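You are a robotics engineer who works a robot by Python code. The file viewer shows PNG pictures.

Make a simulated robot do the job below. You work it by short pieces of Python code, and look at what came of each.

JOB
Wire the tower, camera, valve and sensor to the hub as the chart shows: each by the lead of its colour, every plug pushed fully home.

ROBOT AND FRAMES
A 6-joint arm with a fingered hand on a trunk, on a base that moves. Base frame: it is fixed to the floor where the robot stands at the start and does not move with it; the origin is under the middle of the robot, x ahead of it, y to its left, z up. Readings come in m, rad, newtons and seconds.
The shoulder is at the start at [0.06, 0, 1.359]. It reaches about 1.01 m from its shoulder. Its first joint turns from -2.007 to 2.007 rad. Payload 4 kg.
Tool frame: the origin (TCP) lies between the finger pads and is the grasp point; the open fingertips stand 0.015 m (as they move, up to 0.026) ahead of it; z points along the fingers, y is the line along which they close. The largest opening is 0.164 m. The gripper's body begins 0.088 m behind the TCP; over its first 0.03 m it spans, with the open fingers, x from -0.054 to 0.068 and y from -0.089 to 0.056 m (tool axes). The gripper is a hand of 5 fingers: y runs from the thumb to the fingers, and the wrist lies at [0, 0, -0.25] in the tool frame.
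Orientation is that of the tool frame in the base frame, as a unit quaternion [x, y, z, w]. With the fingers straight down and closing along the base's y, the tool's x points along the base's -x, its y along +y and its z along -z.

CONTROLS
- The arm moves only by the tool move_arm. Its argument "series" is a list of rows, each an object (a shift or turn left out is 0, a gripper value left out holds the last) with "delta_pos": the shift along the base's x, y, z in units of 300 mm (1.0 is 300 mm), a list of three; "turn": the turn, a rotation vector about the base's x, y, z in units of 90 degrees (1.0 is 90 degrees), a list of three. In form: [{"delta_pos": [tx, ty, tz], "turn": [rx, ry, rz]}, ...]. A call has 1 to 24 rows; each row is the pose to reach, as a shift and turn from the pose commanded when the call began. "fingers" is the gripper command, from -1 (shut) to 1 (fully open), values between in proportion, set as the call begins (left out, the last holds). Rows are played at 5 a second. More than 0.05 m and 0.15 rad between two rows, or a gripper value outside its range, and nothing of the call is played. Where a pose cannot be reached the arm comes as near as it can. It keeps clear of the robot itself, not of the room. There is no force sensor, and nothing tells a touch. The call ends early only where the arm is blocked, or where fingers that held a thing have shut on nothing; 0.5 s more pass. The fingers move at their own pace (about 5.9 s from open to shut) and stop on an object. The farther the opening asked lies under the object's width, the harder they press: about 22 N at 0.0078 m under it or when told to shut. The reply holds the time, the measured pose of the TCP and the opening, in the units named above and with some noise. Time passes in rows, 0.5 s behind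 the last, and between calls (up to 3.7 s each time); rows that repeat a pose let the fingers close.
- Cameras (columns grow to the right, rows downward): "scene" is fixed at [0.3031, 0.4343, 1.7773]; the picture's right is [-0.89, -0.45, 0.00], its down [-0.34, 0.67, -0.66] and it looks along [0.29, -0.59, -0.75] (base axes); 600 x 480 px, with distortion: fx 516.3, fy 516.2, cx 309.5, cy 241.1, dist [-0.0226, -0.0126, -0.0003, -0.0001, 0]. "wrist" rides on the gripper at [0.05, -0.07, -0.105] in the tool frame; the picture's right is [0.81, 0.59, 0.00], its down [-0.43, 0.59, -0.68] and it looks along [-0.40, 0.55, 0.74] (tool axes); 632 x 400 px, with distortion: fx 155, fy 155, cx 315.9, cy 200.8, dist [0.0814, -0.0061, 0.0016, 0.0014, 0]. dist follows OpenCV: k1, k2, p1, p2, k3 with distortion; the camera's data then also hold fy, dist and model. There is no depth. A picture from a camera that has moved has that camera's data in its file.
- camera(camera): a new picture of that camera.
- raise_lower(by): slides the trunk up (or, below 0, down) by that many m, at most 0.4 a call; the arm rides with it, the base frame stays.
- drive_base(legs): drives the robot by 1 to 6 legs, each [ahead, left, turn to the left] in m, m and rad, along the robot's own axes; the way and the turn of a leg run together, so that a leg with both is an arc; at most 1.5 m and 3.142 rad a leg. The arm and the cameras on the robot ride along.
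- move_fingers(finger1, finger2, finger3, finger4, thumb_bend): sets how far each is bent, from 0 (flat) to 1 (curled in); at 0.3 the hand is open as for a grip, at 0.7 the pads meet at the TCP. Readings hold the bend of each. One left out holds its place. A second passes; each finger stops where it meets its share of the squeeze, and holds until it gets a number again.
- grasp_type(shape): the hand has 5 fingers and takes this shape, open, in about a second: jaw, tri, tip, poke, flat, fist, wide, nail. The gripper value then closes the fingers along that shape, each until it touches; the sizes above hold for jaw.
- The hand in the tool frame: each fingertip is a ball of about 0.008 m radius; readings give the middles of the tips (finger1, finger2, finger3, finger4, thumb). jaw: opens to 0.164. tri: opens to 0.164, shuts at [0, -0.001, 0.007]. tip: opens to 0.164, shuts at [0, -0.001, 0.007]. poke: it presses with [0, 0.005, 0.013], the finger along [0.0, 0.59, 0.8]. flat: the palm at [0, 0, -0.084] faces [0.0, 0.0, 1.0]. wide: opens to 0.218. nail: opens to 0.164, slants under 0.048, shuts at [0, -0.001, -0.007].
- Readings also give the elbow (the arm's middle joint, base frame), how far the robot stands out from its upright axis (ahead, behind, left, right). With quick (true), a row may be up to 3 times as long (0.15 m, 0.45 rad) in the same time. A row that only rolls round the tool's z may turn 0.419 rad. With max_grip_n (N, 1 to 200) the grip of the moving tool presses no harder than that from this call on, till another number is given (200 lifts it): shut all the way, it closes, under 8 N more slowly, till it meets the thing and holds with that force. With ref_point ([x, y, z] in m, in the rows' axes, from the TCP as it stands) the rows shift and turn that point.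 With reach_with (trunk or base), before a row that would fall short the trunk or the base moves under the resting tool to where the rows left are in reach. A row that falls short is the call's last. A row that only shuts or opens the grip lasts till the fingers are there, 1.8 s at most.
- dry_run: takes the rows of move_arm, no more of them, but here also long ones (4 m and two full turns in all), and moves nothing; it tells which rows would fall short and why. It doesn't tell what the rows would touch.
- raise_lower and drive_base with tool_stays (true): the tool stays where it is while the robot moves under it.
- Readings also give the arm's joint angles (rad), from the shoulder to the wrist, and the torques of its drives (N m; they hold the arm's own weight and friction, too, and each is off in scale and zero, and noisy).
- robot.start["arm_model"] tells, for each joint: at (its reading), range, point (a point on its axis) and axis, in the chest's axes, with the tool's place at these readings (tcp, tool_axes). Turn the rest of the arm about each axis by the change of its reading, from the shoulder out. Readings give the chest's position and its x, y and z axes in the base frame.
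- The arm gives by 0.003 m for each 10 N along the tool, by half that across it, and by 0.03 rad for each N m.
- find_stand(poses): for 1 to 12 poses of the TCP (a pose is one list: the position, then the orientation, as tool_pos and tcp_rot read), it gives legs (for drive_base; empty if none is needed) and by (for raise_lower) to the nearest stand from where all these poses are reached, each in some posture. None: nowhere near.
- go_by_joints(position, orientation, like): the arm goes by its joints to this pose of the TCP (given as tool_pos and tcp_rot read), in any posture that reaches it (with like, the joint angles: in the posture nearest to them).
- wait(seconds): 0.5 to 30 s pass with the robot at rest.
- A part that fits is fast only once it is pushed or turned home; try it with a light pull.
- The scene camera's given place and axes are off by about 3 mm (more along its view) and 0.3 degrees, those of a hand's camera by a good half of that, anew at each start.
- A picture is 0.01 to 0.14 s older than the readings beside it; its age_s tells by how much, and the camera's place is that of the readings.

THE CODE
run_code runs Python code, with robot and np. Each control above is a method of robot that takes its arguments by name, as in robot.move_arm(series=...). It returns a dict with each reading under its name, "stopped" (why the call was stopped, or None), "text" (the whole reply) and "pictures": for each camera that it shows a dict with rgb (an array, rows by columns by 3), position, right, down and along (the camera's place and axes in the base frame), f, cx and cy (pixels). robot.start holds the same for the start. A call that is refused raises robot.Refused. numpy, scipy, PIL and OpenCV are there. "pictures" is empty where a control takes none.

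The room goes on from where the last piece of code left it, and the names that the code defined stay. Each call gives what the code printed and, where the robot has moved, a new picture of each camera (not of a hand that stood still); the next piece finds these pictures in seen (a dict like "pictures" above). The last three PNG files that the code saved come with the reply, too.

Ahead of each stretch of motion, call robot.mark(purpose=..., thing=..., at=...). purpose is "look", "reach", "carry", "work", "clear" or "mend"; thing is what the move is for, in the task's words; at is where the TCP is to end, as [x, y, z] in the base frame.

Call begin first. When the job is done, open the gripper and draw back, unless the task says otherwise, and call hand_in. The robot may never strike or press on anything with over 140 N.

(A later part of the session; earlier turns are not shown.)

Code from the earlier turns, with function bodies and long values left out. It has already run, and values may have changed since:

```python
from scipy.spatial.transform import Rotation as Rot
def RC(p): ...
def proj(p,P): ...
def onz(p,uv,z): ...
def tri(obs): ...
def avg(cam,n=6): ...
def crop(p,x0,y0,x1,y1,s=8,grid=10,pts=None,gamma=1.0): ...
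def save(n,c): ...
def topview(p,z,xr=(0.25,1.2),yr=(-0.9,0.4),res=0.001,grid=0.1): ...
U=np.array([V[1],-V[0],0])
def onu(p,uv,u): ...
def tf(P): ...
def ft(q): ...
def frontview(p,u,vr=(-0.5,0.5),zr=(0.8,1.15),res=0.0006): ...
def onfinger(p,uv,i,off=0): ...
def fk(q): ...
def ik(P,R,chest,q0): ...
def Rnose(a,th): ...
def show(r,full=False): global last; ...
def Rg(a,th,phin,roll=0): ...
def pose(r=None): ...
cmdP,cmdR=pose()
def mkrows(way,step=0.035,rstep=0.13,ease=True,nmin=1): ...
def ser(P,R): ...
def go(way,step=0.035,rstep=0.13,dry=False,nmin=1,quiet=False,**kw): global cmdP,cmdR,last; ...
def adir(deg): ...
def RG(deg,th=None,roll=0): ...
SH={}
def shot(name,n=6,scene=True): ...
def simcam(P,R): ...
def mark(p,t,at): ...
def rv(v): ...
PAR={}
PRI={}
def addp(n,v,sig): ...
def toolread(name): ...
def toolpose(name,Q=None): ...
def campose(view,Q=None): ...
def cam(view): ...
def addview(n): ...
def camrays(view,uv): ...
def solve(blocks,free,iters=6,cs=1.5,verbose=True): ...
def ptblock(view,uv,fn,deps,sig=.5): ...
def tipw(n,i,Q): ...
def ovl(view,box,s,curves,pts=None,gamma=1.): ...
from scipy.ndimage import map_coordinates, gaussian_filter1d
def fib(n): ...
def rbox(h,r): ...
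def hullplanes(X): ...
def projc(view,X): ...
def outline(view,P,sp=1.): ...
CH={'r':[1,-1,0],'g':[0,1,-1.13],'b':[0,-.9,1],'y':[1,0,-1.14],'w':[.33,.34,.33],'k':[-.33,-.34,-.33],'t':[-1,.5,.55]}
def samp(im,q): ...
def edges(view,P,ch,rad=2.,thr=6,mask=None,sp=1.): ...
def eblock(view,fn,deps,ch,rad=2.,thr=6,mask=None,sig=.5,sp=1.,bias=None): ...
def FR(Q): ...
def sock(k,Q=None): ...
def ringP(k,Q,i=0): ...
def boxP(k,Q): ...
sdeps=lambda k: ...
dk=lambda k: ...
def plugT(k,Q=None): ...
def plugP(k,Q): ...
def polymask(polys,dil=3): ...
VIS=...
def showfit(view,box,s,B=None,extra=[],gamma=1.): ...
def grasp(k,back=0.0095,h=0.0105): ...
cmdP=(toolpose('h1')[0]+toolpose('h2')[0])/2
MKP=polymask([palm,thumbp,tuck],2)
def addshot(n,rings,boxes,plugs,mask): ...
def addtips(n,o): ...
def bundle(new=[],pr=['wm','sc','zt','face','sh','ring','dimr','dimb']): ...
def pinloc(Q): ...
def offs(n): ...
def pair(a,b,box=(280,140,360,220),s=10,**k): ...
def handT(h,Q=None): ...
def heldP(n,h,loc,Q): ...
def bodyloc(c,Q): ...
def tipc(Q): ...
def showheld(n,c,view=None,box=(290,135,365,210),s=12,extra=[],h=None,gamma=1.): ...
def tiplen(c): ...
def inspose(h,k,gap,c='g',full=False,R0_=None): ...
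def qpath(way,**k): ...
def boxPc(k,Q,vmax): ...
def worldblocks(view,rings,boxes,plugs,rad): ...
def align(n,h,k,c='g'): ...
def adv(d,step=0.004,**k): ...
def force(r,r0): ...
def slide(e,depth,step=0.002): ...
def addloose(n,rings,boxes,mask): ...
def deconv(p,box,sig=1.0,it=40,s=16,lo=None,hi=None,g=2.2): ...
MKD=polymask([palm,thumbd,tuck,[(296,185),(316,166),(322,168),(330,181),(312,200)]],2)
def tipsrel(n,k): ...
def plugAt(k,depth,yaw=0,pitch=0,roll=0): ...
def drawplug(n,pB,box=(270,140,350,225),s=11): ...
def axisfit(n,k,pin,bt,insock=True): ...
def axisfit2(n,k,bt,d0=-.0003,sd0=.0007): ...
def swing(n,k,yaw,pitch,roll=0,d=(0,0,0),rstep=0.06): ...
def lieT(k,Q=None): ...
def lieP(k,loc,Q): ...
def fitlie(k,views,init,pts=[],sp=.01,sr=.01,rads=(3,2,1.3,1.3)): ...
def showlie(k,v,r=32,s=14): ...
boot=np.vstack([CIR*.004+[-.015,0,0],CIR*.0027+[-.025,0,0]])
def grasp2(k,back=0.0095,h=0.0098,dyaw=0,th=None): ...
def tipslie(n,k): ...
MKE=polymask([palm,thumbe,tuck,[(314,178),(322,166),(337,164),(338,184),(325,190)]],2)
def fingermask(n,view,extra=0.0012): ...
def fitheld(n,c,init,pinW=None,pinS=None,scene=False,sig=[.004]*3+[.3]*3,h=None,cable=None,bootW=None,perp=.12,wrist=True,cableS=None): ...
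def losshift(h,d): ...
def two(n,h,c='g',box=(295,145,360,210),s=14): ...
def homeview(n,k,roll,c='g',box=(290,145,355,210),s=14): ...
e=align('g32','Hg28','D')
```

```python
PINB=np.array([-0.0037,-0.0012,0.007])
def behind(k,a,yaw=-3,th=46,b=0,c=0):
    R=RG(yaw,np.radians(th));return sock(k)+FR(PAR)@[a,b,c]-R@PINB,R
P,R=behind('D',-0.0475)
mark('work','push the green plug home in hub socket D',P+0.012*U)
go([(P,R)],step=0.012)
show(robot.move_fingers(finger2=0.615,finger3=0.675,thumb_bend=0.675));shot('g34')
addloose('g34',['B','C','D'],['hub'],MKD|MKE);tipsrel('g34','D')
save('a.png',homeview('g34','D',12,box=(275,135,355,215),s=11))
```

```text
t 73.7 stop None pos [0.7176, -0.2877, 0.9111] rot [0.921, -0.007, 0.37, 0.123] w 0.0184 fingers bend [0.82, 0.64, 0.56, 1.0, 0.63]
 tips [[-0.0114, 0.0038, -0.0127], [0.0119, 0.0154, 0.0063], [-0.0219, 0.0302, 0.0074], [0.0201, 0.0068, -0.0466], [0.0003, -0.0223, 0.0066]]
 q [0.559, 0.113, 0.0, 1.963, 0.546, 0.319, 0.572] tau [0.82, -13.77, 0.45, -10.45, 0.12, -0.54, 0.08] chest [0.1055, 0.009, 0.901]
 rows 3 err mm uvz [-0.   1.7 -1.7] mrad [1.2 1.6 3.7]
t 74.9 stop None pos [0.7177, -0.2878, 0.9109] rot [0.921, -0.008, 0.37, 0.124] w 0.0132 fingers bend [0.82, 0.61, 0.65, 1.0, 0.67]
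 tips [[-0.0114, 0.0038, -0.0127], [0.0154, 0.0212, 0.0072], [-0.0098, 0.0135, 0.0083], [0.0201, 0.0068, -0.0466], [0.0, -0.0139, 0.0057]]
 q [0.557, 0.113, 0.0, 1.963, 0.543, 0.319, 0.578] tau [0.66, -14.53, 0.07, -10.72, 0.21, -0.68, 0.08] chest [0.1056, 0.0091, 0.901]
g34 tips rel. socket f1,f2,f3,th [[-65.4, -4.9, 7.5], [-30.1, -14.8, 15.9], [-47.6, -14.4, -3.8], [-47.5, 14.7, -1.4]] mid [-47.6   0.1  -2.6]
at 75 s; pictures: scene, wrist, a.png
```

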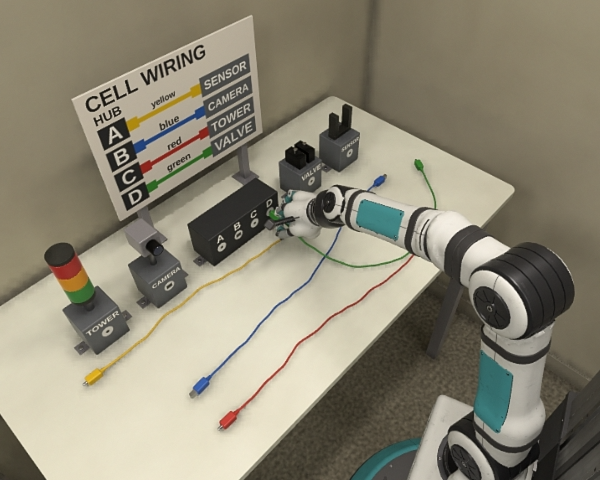

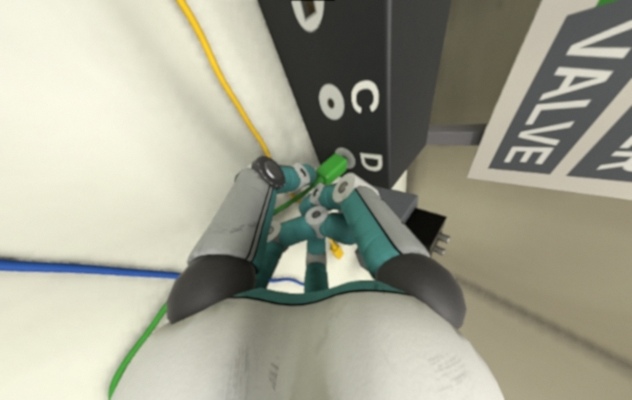

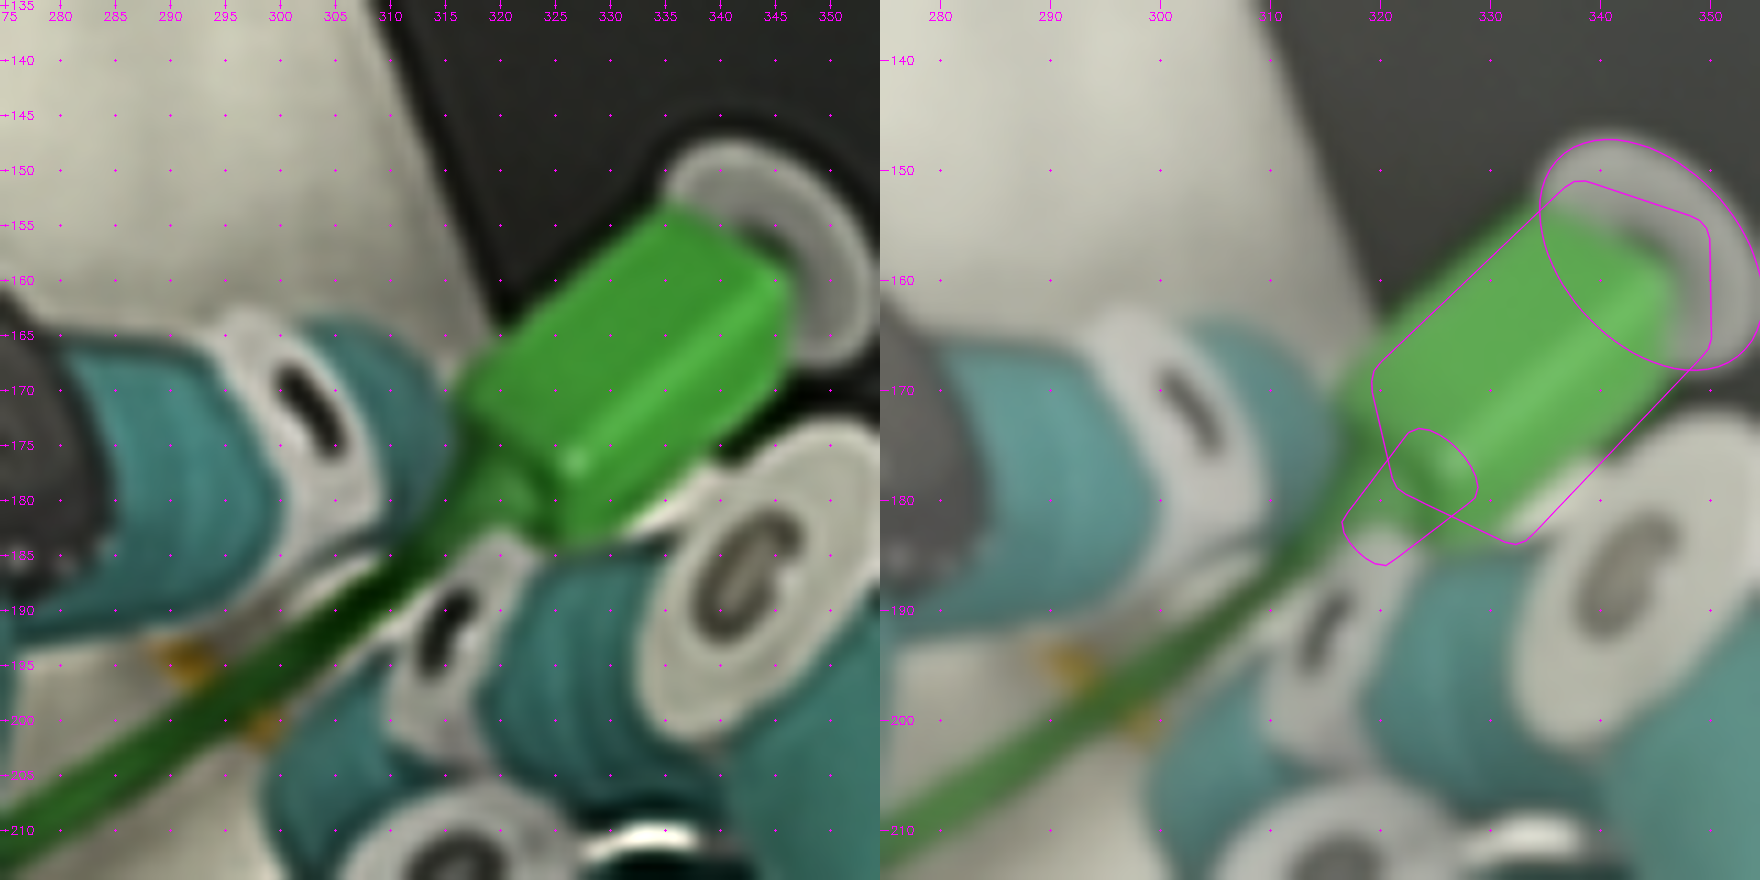

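```python
CHL={'r':[1,-1,0],'g':[-.5,1,-.62],'b':[0,-.78,1],'y':[1,0,-1.3],'w':[.33,.34,.33],'k':[-.33,-.34,-.33]}
def edges(view,P,ch,rad=2.,thr=6,mask=None,sp=1.):
    o=outline(view,P,sp)
    if o is None: return np.zeros((0,2))
    t=np.roll(o,-1,0)-np.roll(o,1,0);n=np.c_[t[:,1],-t[:,0]];n/=np.linalg.norm(n,axis=1)[:,None]
    if ((o-o.mean(0))*n).sum()<0:n=-n
    H,W=SH[view]['rgb'].shape[:2]
    ok=(o[:,0]>3)&(o[:,0]<W-4)&(o[:,1]>3)&(o[:,1]<H-4);o=o[ok];n=n[ok]
    if mask is not None and len(o): ok=mask[o[:,1].round().astype(int),o[:,0].round().astype(int)]==0;o=o[ok];n=n[ok]
    if len(o)<3: return np.zeros((0,2))
    x0,y0=np.maximum(0,o.min(0)-14).astype(int);x1,y1=(o.max(0)+15).astype(int)
    im=SH[view]['rgbf'][y0:y1,x0:x1]
    if ch in 'wk': im=im@np.array(CH[ch])
    else: im=255*(im/255)**2.2@np.array(CHL[ch]);thr=3.5
    ss=np.arange(-rad-1.5,rad+1.51,.1);pr=samp(im,o[:,None]+n[:,None]*ss[None,:,None]-[x0,y0])
    g=-gaussian_filter1d(pr,5,axis=1,order=1,mode='nearest')*10;g=g[:,15:-15];ss=ss[15:-15];i=g.argmax(1)
    ok=(i>0)&(i<len(ss)-1)&(g.max(1)>thr)
    return (o+n*ss[i][:,None])[ok]
sd=bundle(list(VIS),['wm','sc','zt','face','sh','ring','pitch','dimr','dimb','bpW','bpS'])
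def inT(k,Q=None):
    Q=Q or PAR;d=Q['I'+k];F=FR(Q);B=F@Rot.from_euler('ZYX',d[1:4]).as_matrix();return sock(k,Q)+F[:,0]*.002-B[:,0]*(.017+d[0]),B
def inP(k,loc,Q): p,B=inT(k,Q);return p+loc@B.T
IB={}
def fitin(k,c,views,gap=.003,roll=0,sa=.06):
    addp('I'+k,[gap,0,0,np.radians(roll)],[.005,sa,sa,.3])
    for rad in(3,2,1.3,1.3):
        B=[eblock(v,lambda Q:inP(k,bodyloc(c,Q),Q),['I'+k],c,rad,8,fingermask(v,v) if not v.endswith('_s') else None,sig=.6,bias='bp') for v in views];B=[b for b in B if b]
        sd=solve(B,['I'+k],5,cs=1.,verbose=False)['I'+k]
    IB[k]=B;d=PAR['I'+k];print(k,'gap mm',(d[0]*1e3).round(2),'+-',(sd[0]*1e3).round(2),'yaw,pitch,roll',np.degrees(d[1:]).round(1),np.degrees(sd[1:]).round(1),'rear',((inP(k,np.array([-.015,0,0]),PAR)-sock(k))@FR(PAR)*1e3).round(1));return d[0]
def showin(k,c,v,r=34,s=13):
    x,y=proj(cam(v),inT(k)[0])[0].astype(int);box=(x-r,y-r,x+r,y+r)
    return np.hstack([deconv(SH[v],box,s=s,it=15 if not v.endswith('_s') else 2),showfit(v,box,s,[b for b in IB[k] if b[0].view==v],[inP(k,q,PAR) for q in(bodyloc(c,PAR),boot)]+[ringP(k,PAR)],gamma=.7)])
addloose('g34',['B','C','D'],['hub'],MKD|MKE);fitin('D','g',['g34'],.005,12);save('b.png',showin('D','g','g34'))
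F=FR(PAR);go([(cmdP+F@[0.005,0,0.0005],cmdR),(cmdP+F@[0.017,0,0.002],cmdR)],step=0.003);shot('g35');print('F',force(last,SH['g34']['r']))
MKB=MKD|polymask([[(312,170),(330,152),(348,160),(340,185),(320,195)]],1)
addloose('g35',['B','C','D'],['hub'],MKB);tipsrel('g35','D');fitin('D','g',['g35'],.003,12);save('a.png',showin('D','g','g35'))
```

```text
median |r| 0.156
wm [ 0.2  1.7 -0.4  0.8 -1.1  1.9] [0.5 0.3 0.5 1.2 1.  1.2]
sc [-2.6 -6.8 -6.7 -3.2 -4.7 -8.5] [1.5 1.3 1.3 1.3 1.2 1.3]
zt [860.7] [0.6]
face [820.4  -7.1] [0.5 1.3]
sh [44.6] [0.2]
ring [12.1  3.1  0.7] [0.1 0.2 0.2]
pitch [50.] [0.1]
dimr [27.9 15.9 15. ] [0.3 0.3 0.3]
dimb [29.4 15.9 15.4] [0.4 0.2 0.3]
bpW [404.6] [80.9]
bpS [680.9] [73.]
D gap mm 4.89 +- 0.59 yaw,pitch,roll [-0.3 -3.1 28.1] [1.6 2.1 1.8] rear [-34.8   0.2  -2. ]
t 76.6 stop None pos [0.7297, -0.2939, 0.9137] rot [0.921, -0.009, 0.368, 0.123] w 0.0097 fingers bend [0.82, 0.61, 0.65, 1.0, 0.67]
 tips [[-0.0114, 0.0038, -0.0127], [0.0154, 0.0212, 0.0072], [-0.01, 0.0144, 0.0075], [0.0201, 0.0068, -0.0466], [-0.0005, -0.0105, 0.0043]]
 q [0.55, 0.148, 0.0, 1.915, 0.494, 0.332, 0.634] tau [-1.79, -15.67, 0.18, -13.69, 0.55, -1.82, -0.02] chest [0.1049, 0.0101, 0.9007]
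 rows 6 err mm uvz [-3.7 -0.8 -1.1] mrad [ 2.7  4.8 -0.4]
F [8.1 1.9 1.5]
g35 tips rel. socket f1,f2,f3,th [[-52.5, -6.3, 9.8], [-17.1, -16.2, 18.0], [-35.2, -16.8, -1.0], [-35.3, 9.9, 2.2]] mid [-35.3  -3.4   0.6]
D gap mm 4.67 +- 0.63 yaw,pitch,roll [ 3.4 -0.  30.8] [1.9 2.3 1.9] rear [-34.6  -2.2  -0. ]
at 77 s; pictures: scene, wrist, b.png, a.png
```

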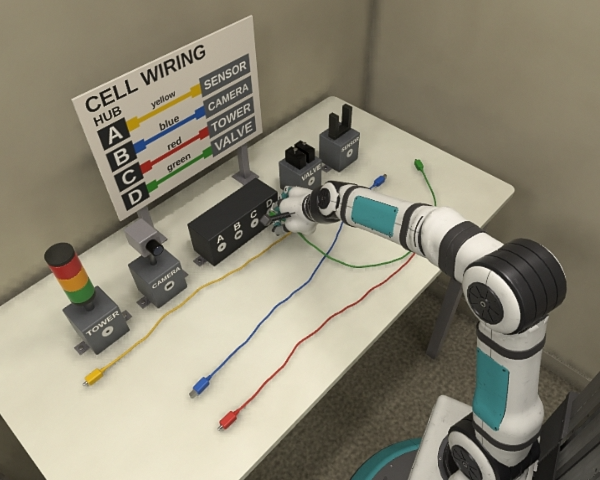

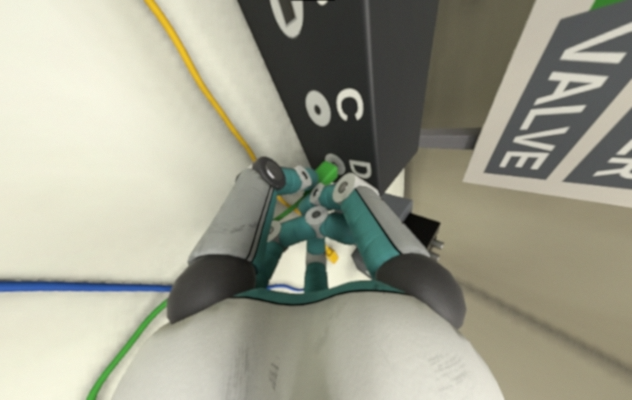

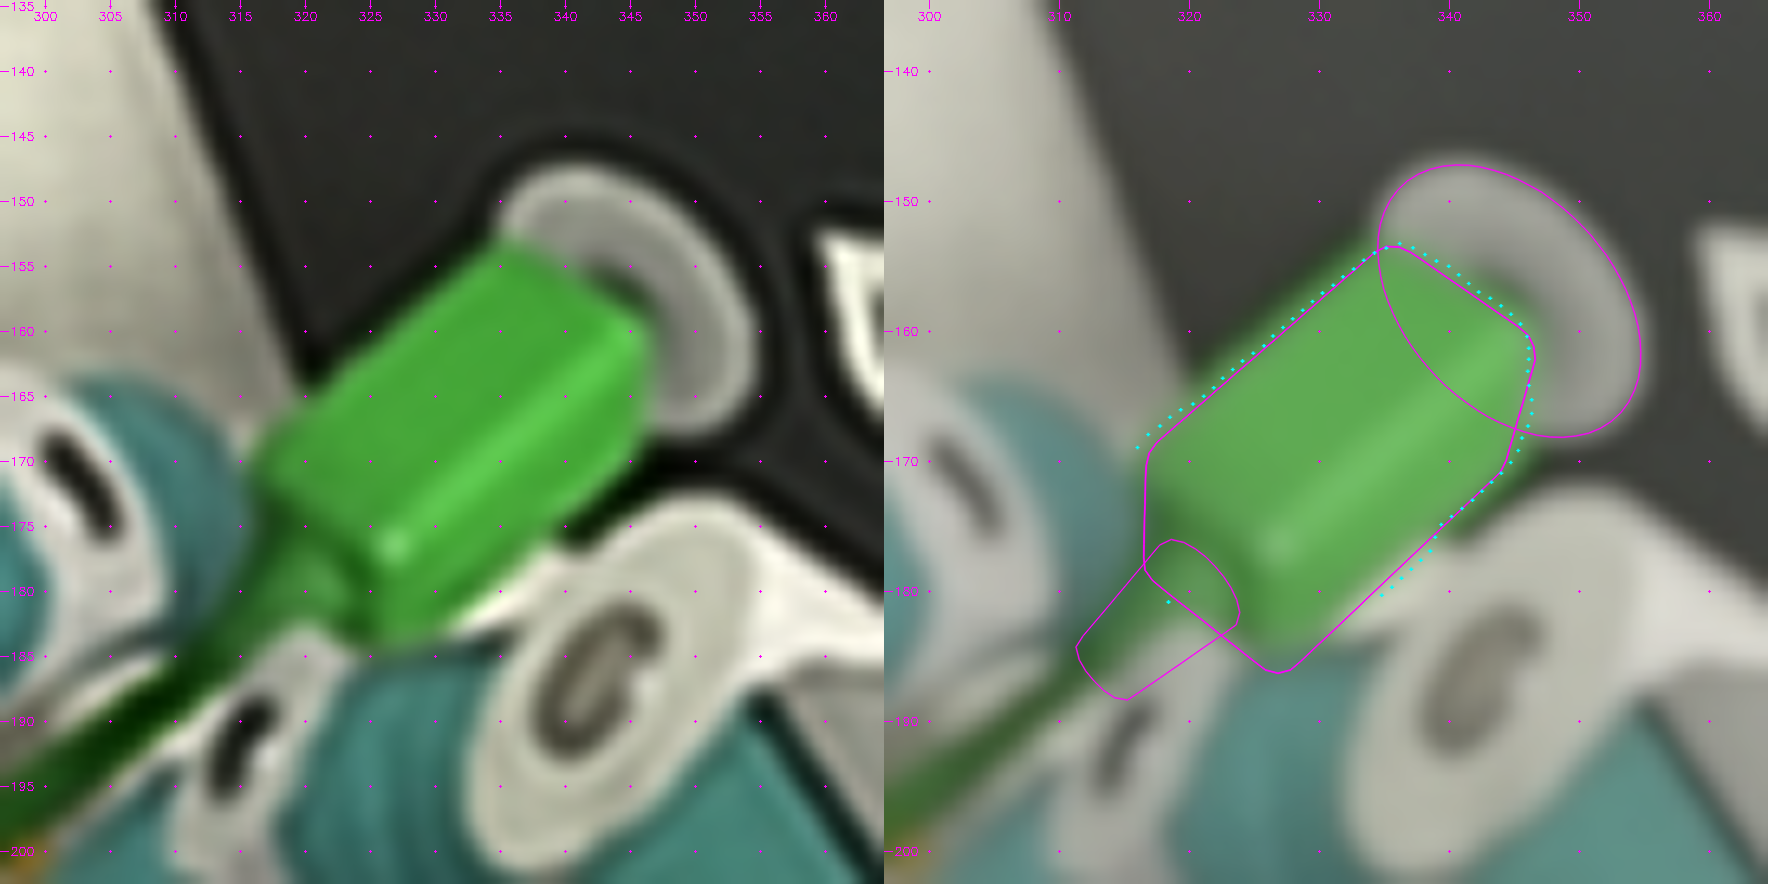

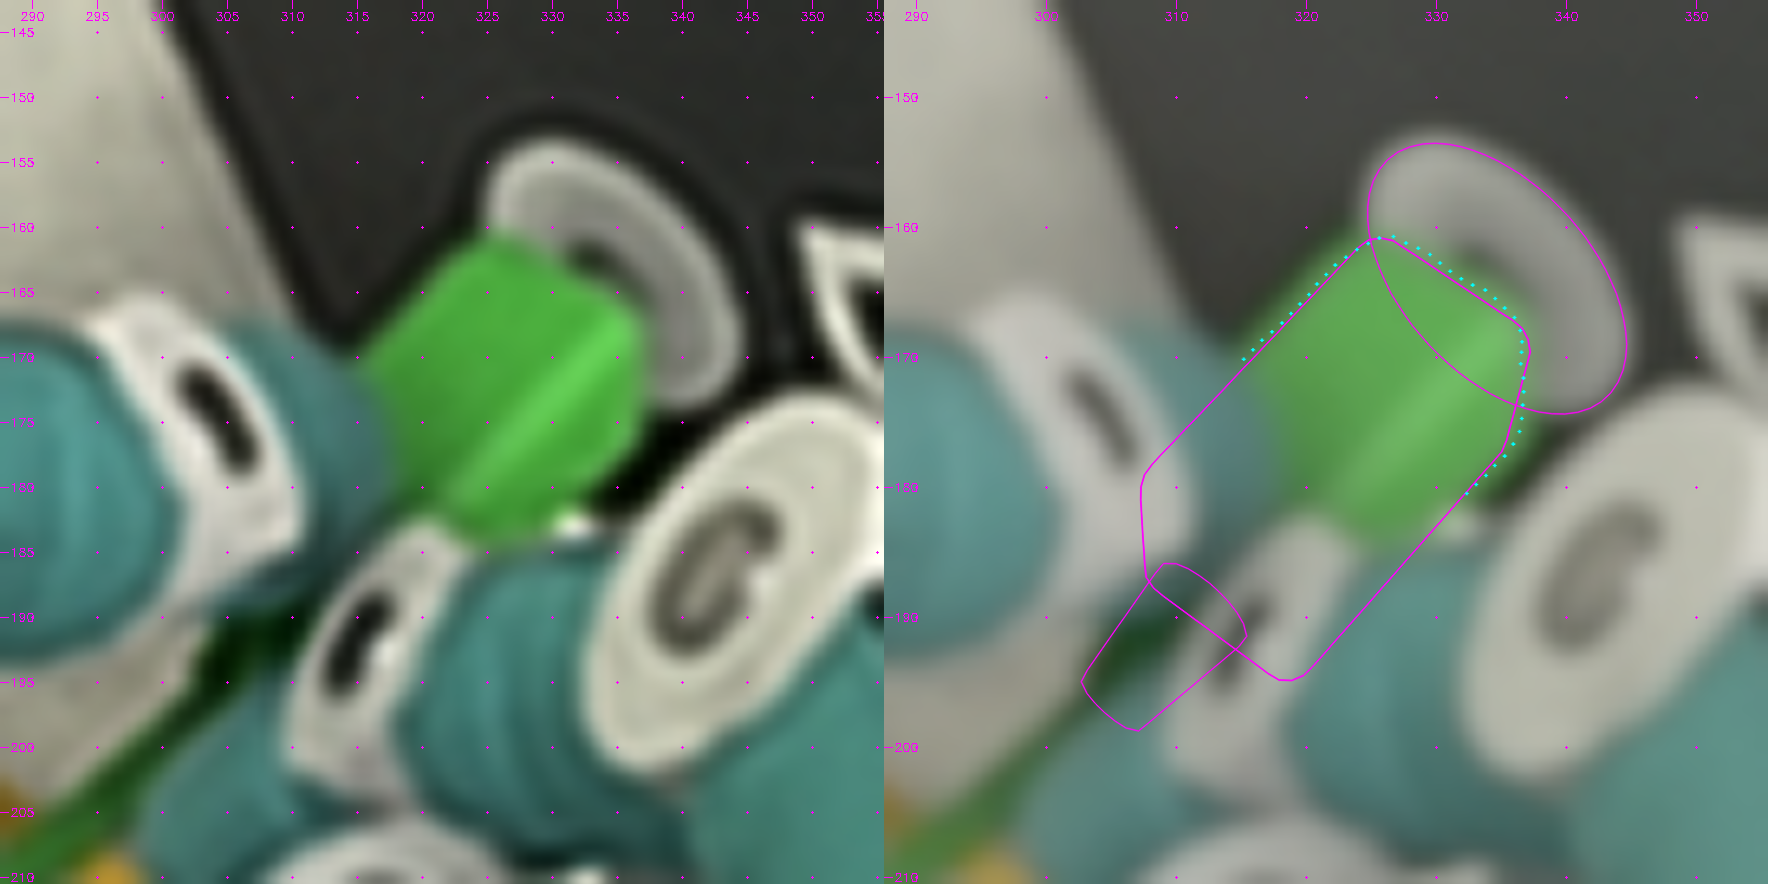

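```python
PAR['dimr'][:]=[.030,.0152,.0152];PAR['dimb'][:]=[.030,.0152,.0152];PRI['dimr']=(PAR['dimr'].copy(),np.ones(3)*1e-4);PRI['dimb']=(PAR['dimb'].copy(),np.ones(3)*1e-4)
adv([-0.0135,0.0005,0],step=0.007)
show(robot.move_fingers(finger3=0.695,thumb_bend=0.68))
show(robot.wait(seconds=0.8));shot('g36')
addloose('g36',['B','C','D'],['hub'],MKB);tipsrel('g36','D');fitin('D','g',['g36'],.005,28);save('a.png',showin('D','g','g36'))
```

```text
t 77.5 stop None pos [0.7203, -0.2899, 0.914] rot [0.921, -0.008, 0.37, 0.123] w 0.0151 fingers bend [0.82, 0.61, 0.67, 1.0, 0.7]
 tips [[-0.0099, 0.0043, -0.0119], [0.0154, 0.0212, 0.0072], [-0.0094, 0.0099, 0.0077], [0.0201, 0.0068, -0.0466], [-0.0003, -0.0156, 0.0078]]
 q [0.557, 0.119, 0.0, 1.951, 0.529, 0.325, 0.592] tau [0.9, -15.05, 0.2, -10.49, 0.28, -0.77, 0.0] chest [0.1067, 0.0101, 0.9018]
 rows 2 err mm uvz [-0.3 -0.1 -0.8] mrad [1.9 1.4 1.9]
t 78.8 stop None pos [0.72, -0.2901, 0.9138] rot [0.921, -0.008, 0.37, 0.124] w 0.0094 fingers bend [0.82, 0.61, 0.7, 1.0, 0.69]
 tips [[-0.0109, 0.0029, -0.0123], [0.0154, 0.0212, 0.0072], [-0.0043, 0.0077, 0.0064], [0.0201, 0.0068, -0.0466], [0.0, -0.0109, 0.0036]]
 q [0.557, 0.119, 0.0, 1.951, 0.531, 0.325, 0.59] tau [0.5, -14.5, 0.45, -10.57, 0.08, -0.57, 0.13] chest [0.1065, 0.0101, 0.9018]
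t 79.7 stop None pos [0.7198, -0.2901, 0.9139] rot [0.921, -0.008, 0.37, 0.124] w 0.0061 fingers bend [0.82, 0.61, 0.7, 1.0, 0.7]
 tips [[-0.0109, 0.0045, -0.0129], [0.0154, 0.0212, 0.0072], [-0.0007, 0.0099, 0.0059], [0.0201, 0.0068, -0.0466], [0.0, -0.0095, 0.0002]]
 q [0.557, 0.119, 0.0, 1.951, 0.531, 0.325, 0.59] tau [0.57, -14.51, 0.18, -11.0, 0.18, -0.65, 0.09] chest [0.1065, 0.0101, 0.9018]
g36 tips rel. socket f1,f2,f3,th [[-62.4, -6.1, 10.5], [-27.4, -15.5, 18.2], [-41.1, -9.1, 5.6], [-48.1, 9.9, 5.7]] mid [-44.6   0.4   5.7]
D gap mm 5.4 +- 0.6 yaw,pitch,roll [ 0.8 -0.8 24.5] [1.7 2.2 2.3] rear [-35.4  -0.5  -0.5]
at 80 s; pictures: scene, wrist, a.png
```

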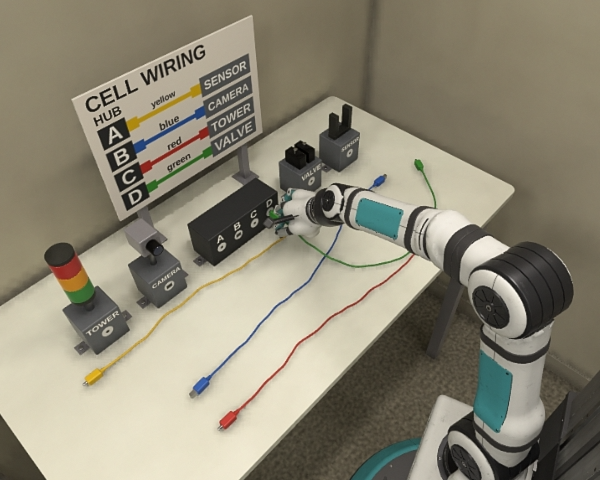

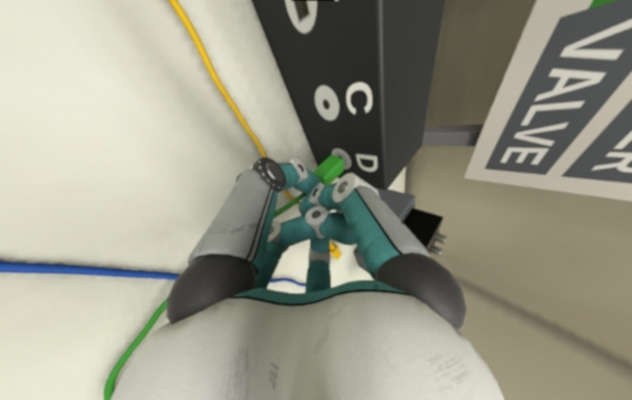

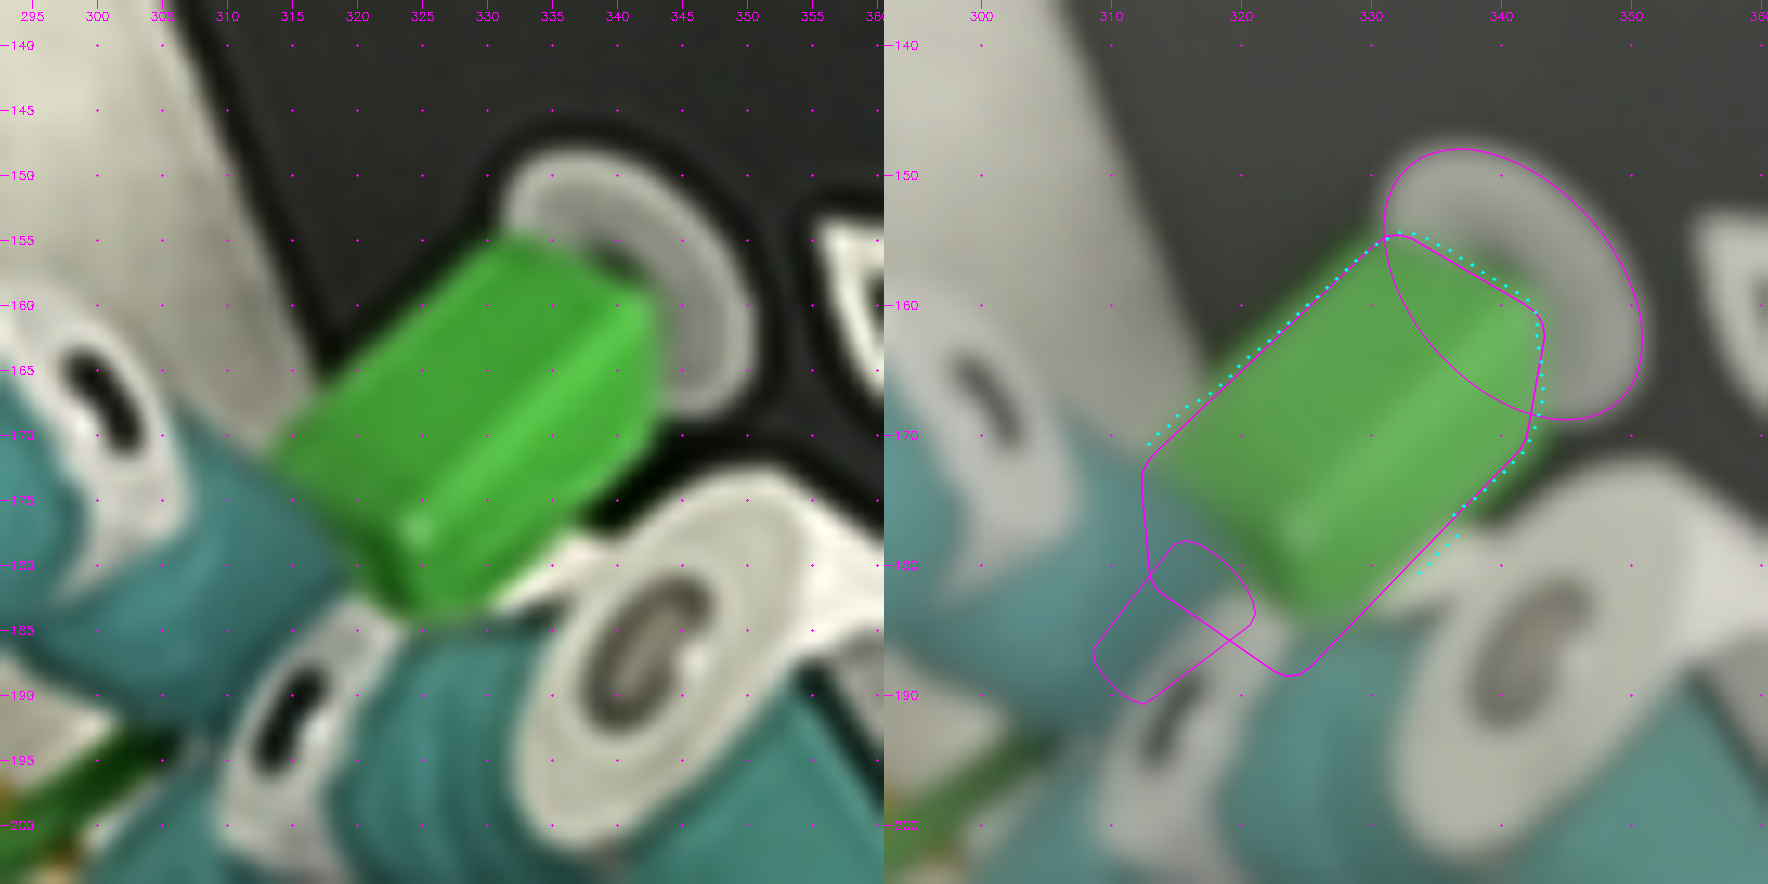

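```python
F=FR(PAR);go([(cmdP+F@[0,0,-0.0052],cmdR),(cmdP+F@[0.006,0,-0.0055],cmdR),(cmdP+F@[0.018,0,-0.0055],cmdR)],step=0.004);shot('g37');print('F',force(last,SH['g36']['r']))
addloose('g37',['B','C','D'],['hub'],MKB);tipsrel('g37','D');fitin('D','g',['g37'],.003,25);save('a.png',showin('D','g','g37'))
```

```text
t 81.4 stop None pos [0.7286, -0.2943, 0.9085] rot [0.922, -0.009, 0.367, 0.123] w 0.0029 fingers bend [0.84, 0.61, 0.68, 1.0, 0.7]
 tips [[-0.0116, 0.0046, -0.0149], [0.0154, 0.0212, 0.0072], [-0.0099, 0.0071, 0.0064], [0.0201, 0.0068, -0.0466], [0.0005, -0.0021, -0.0031]]
 q [0.552, 0.155, 0.0, 1.916, 0.51, 0.328, 0.616] tau [-3.89, -12.55, 0.35, -15.61, 0.89, -2.56, 0.04] chest [0.1031, 0.01, 0.9005]
 rows 6 err mm uvz [-9.1 -1.9 -0.8] mrad [ 3.   7.4 -0.7]
F [20.4  2.8 -3. ]
g37 tips rel. socket f1,f2,f3,th [[-55.3, -7.6, 7.6], [-18.4, -16.7, 14.2], [-38.5, -10.2, -5.6], [-39.9, 1.8, 6.1]] mid [-39.2  -4.2   0.2]
D gap mm 6.33 +- 0.58 yaw,pitch,roll [-4.7 -6.8 31. ] [1.5 2.4 2.3] rear [-35.9   3.1  -4.6]
at 81 s; pictures: scene, wrist, a.png
```

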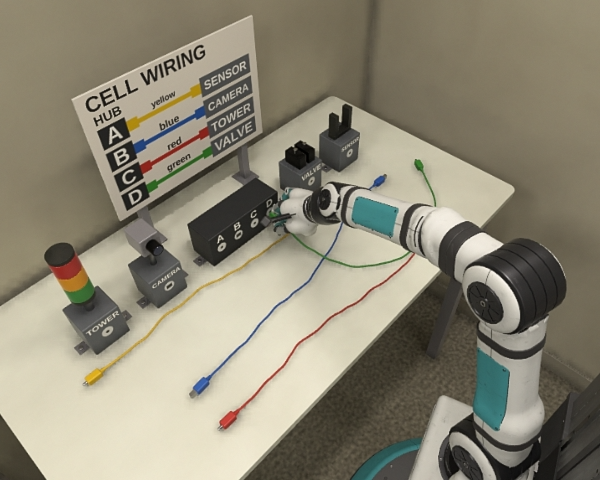

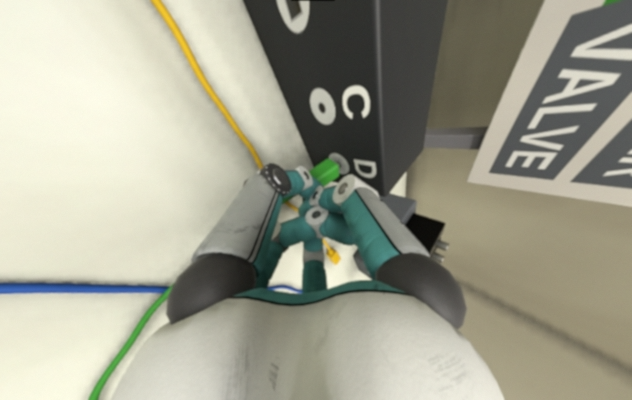

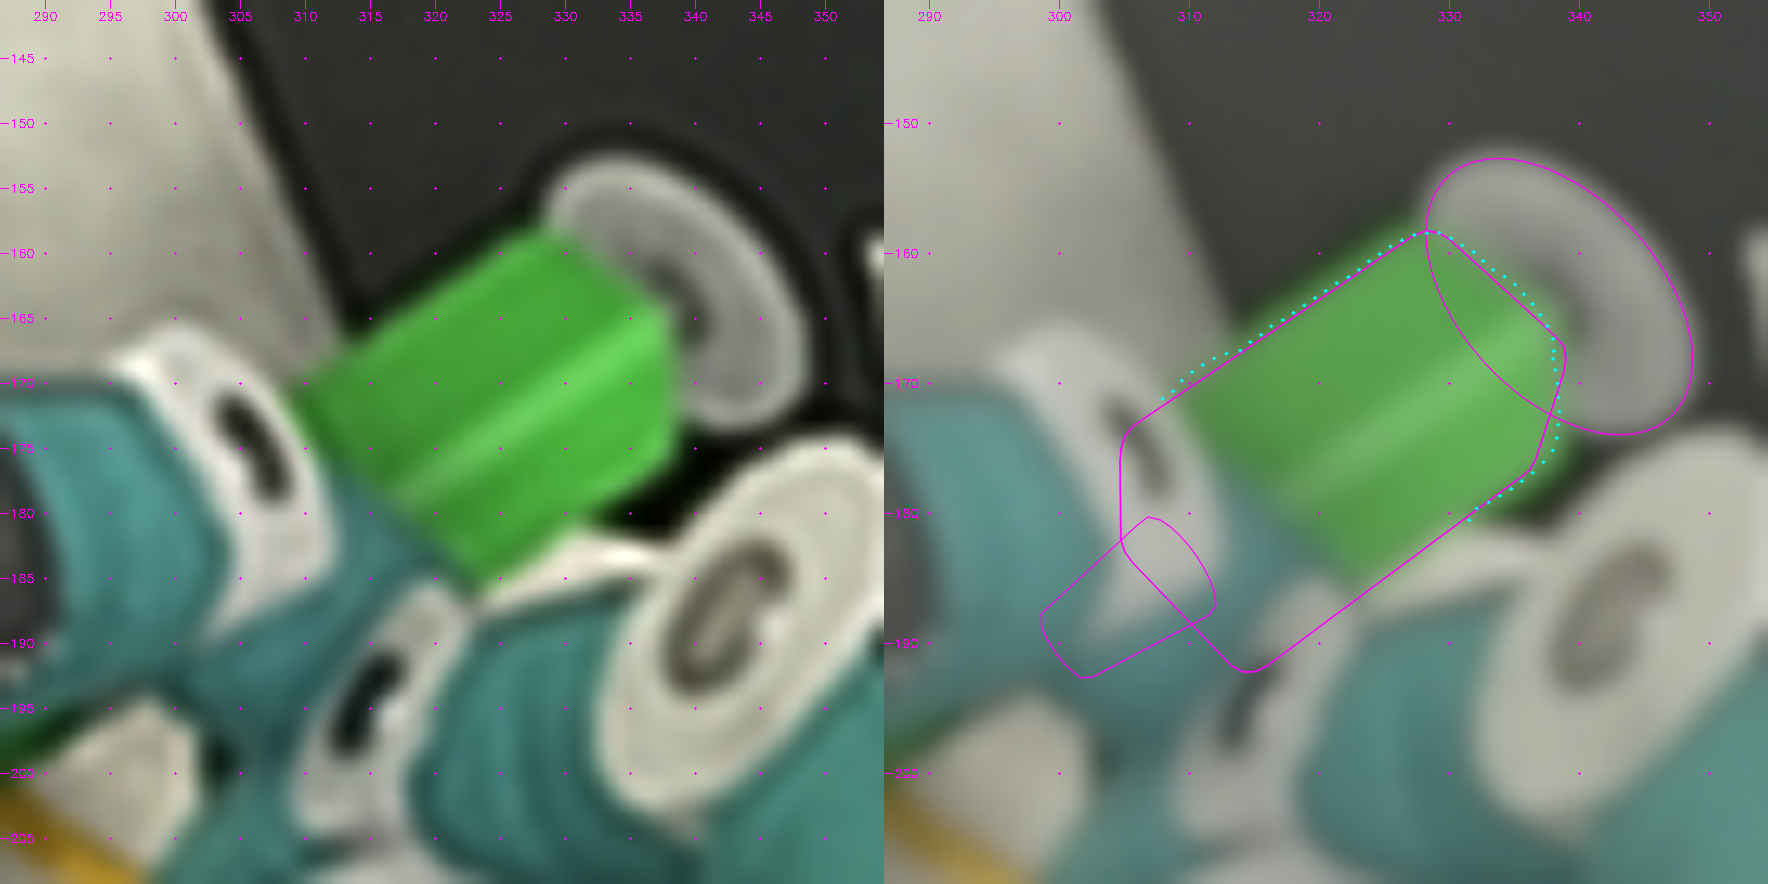

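```python
adv([0,-0.003,0.005],step=0.0012);shot('g38');print('F',force(last,SH['g36']['r']))
addloose('g38',['B','C','D'],['hub'],MKB);tipsrel('g38','D');fitin('D','g',['g38'],.003,25);save('a.png',showin('D','g','g38'))
```

```text
t 82.8 stop None pos [0.737, -0.2993, 0.9152] rot [0.92, -0.008, 0.37, 0.125] w 0.0035 fingers bend [0.83, 0.61, 0.71, 1.0, 0.67]
 tips [[-0.012, 0.0036, -0.0148], [0.0154, 0.0212, 0.0072], [0.0015, 0.0079, 0.0052], [0.0201, 0.0068, -0.0466], [0.0005, -0.0048, -0.0043]]
 q [0.555, 0.166, 0.0, 1.89, 0.51, 0.335, 0.613] tau [-1.08, -12.88, 0.97, -8.8, 0.23, -0.04, -0.02] chest [0.1055, 0.0092, 0.9015]
 rows 5 err mm uvz [ 0.4 -1.4  0.9] mrad [-2.   0.7  0.4]
F [ 0.3  2.3 -3. ]
g38 tips rel. socket f1,f2,f3,th [[-46.1, -10.1, 11.9], [-8.8, -20.0, 19.3], [-21.9, -11.1, 8.2], [-31.6, 1.1, 11.3]] mid [-26.7  -5.    9.8]
D gap mm 5.92 +- 0.48 yaw,pitch,roll [-4.7 -6.7 27.2] [1.4 2.4 3. ] rear [-35.5   3.1  -4.4]
at 83 s; pictures: scene, wrist, a.png
```

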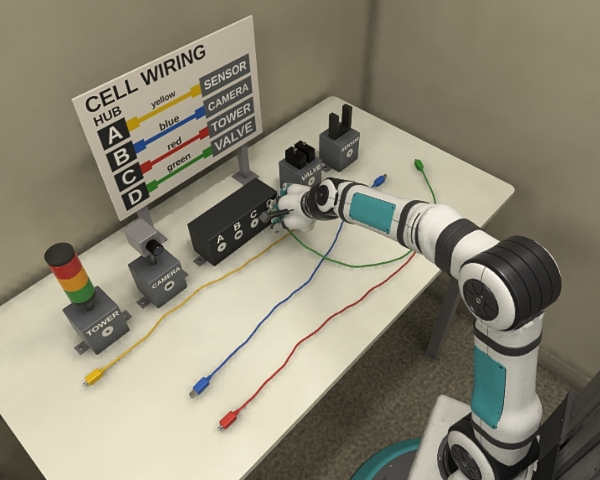

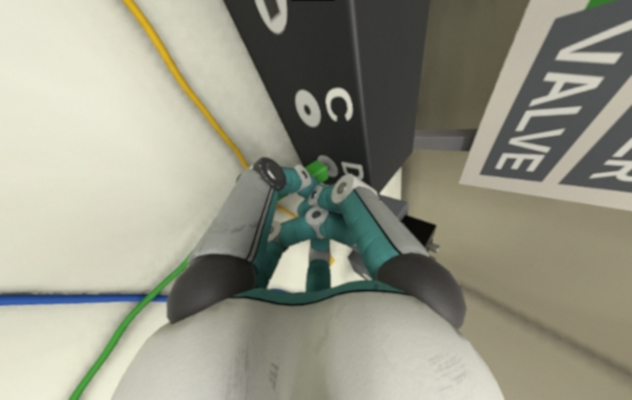

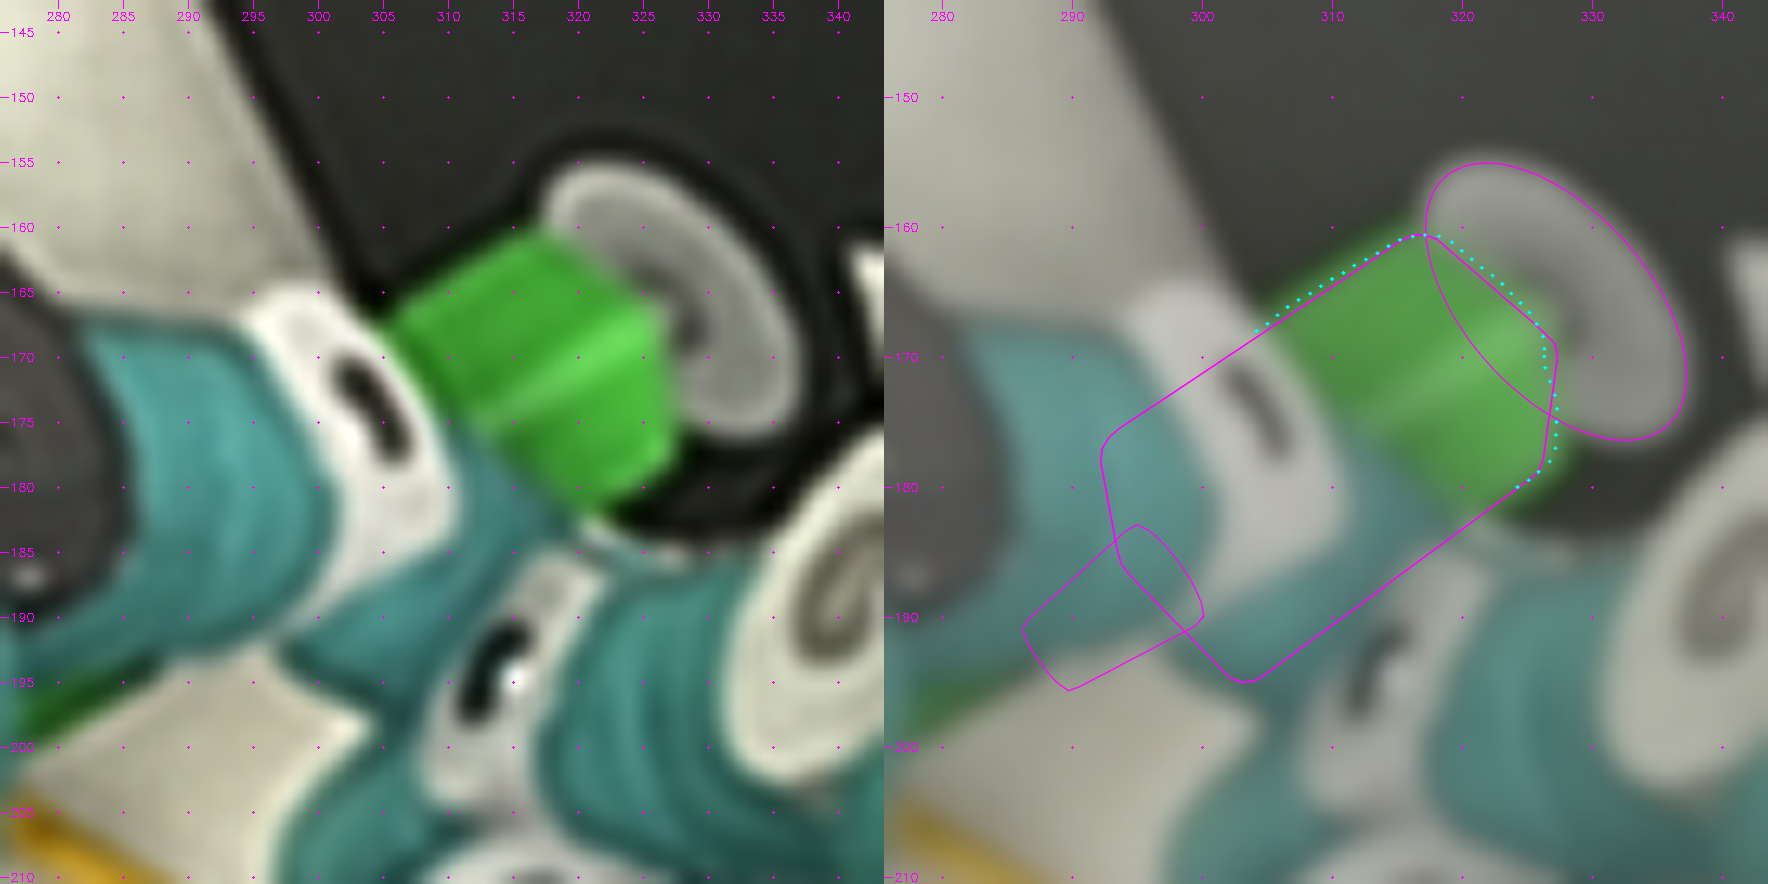

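```python
F=FR(PAR);mark('mend','set the thumb behind the green plug',cmdP-0.02*U)
go([(cmdP+F@[-0.001,0,0.007],cmdR),(cmdP+F@[-0.021,0.005,0.007],cmdR)],step=0.007)
show(robot.move_fingers(finger2=0.60,finger3=0.61));show(robot.move_fingers(thumb_bend=0.78));shot('g39')
addloose('g39',['B','C','D'],['hub'],MKB|MKE);tipsrel('g39','D');fitin('D','g',['g39'],.005,25);save('a.png',showin('D','g','g39'))
```

```text
t 84.7 stop None pos [0.7175, -0.2885, 0.9223] rot [0.921, -0.007, 0.37, 0.124] w 0.0033 fingers bend [0.82, 0.61, 0.69, 1.0, 0.69]
 tips [[-0.0108, 0.004, -0.013], [0.0154, 0.0212, 0.0072], [-0.0062, 0.0089, 0.007], [0.0201, 0.0068, -0.0466], [0.0002, -0.0058, -0.0023]]
 q [0.557, 0.101, 0.0, 1.95, 0.504, 0.34, 0.618] tau [0.57, -14.24, 0.56, -10.84, 0.1, -0.61, 0.05] chest [0.1057, 0.0094, 0.9015]
 rows 4 err mm uvz [-0.4 -1.6  1. ] mrad [-0.7  1.6  3. ]
t 86.0 stop None pos [0.7175, -0.2885, 0.9222] rot [0.921, -0.008, 0.37, 0.124] w 0.0063 fingers bend [0.82, 0.6, 0.61, 1.0, 0.68]
 tips [[-0.0108, 0.004, -0.013], [0.0164, 0.0233, 0.0077], [-0.0153, 0.0206, 0.0071], [0.0201, 0.0068, -0.0466], [0.0007, -0.0068, 0.0022]]
 q [0.557, 0.101, 0.0, 1.95, 0.504, 0.34, 0.618] tau [0.47, -14.05, 0.41, -10.84, 0.19, -0.72, 0.03] chest [0.1057, 0.0094, 0.9015]
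t 86.9 stop None pos [0.7175, -0.2885, 0.9222] rot [0.921, -0.008, 0.37, 0.124] w 0.0037 fingers bend [0.83, 0.6, 0.61, 1.0, 0.76]
 tips [[-0.0107, 0.0055, -0.0143], [0.0164, 0.0233, 0.0077], [-0.0153, 0.0206, 0.0071], [0.0201, 0.0068, -0.0466], [0.0001, 0.0006, 0.0005]]
 q [0.557, 0.101, 0.0, 1.95, 0.504, 0.34, 0.618] tau [0.31, -14.1, 0.22, -10.73, 0.07, -0.71, 0.06] chest [0.1057, 0.0094, 0.9015]
g39 tips rel. socket f1,f2,f3,th [[-66.1, -6.0, 19.9], [-28.9, -16.2, 27.2], [-51.2, -22.5, 5.3], [-49.0, 1.2, 15.9]] mid [-50.1 -10.6  10.6]
D gap mm 6.48 +- 0.55 yaw,pitch,roll [-3.8 -3.6 25.9] [1.3 1.9 2.3] rear [-36.3   2.5  -2.4]
at 87 s; pictures: scene, wrist, a.png
```

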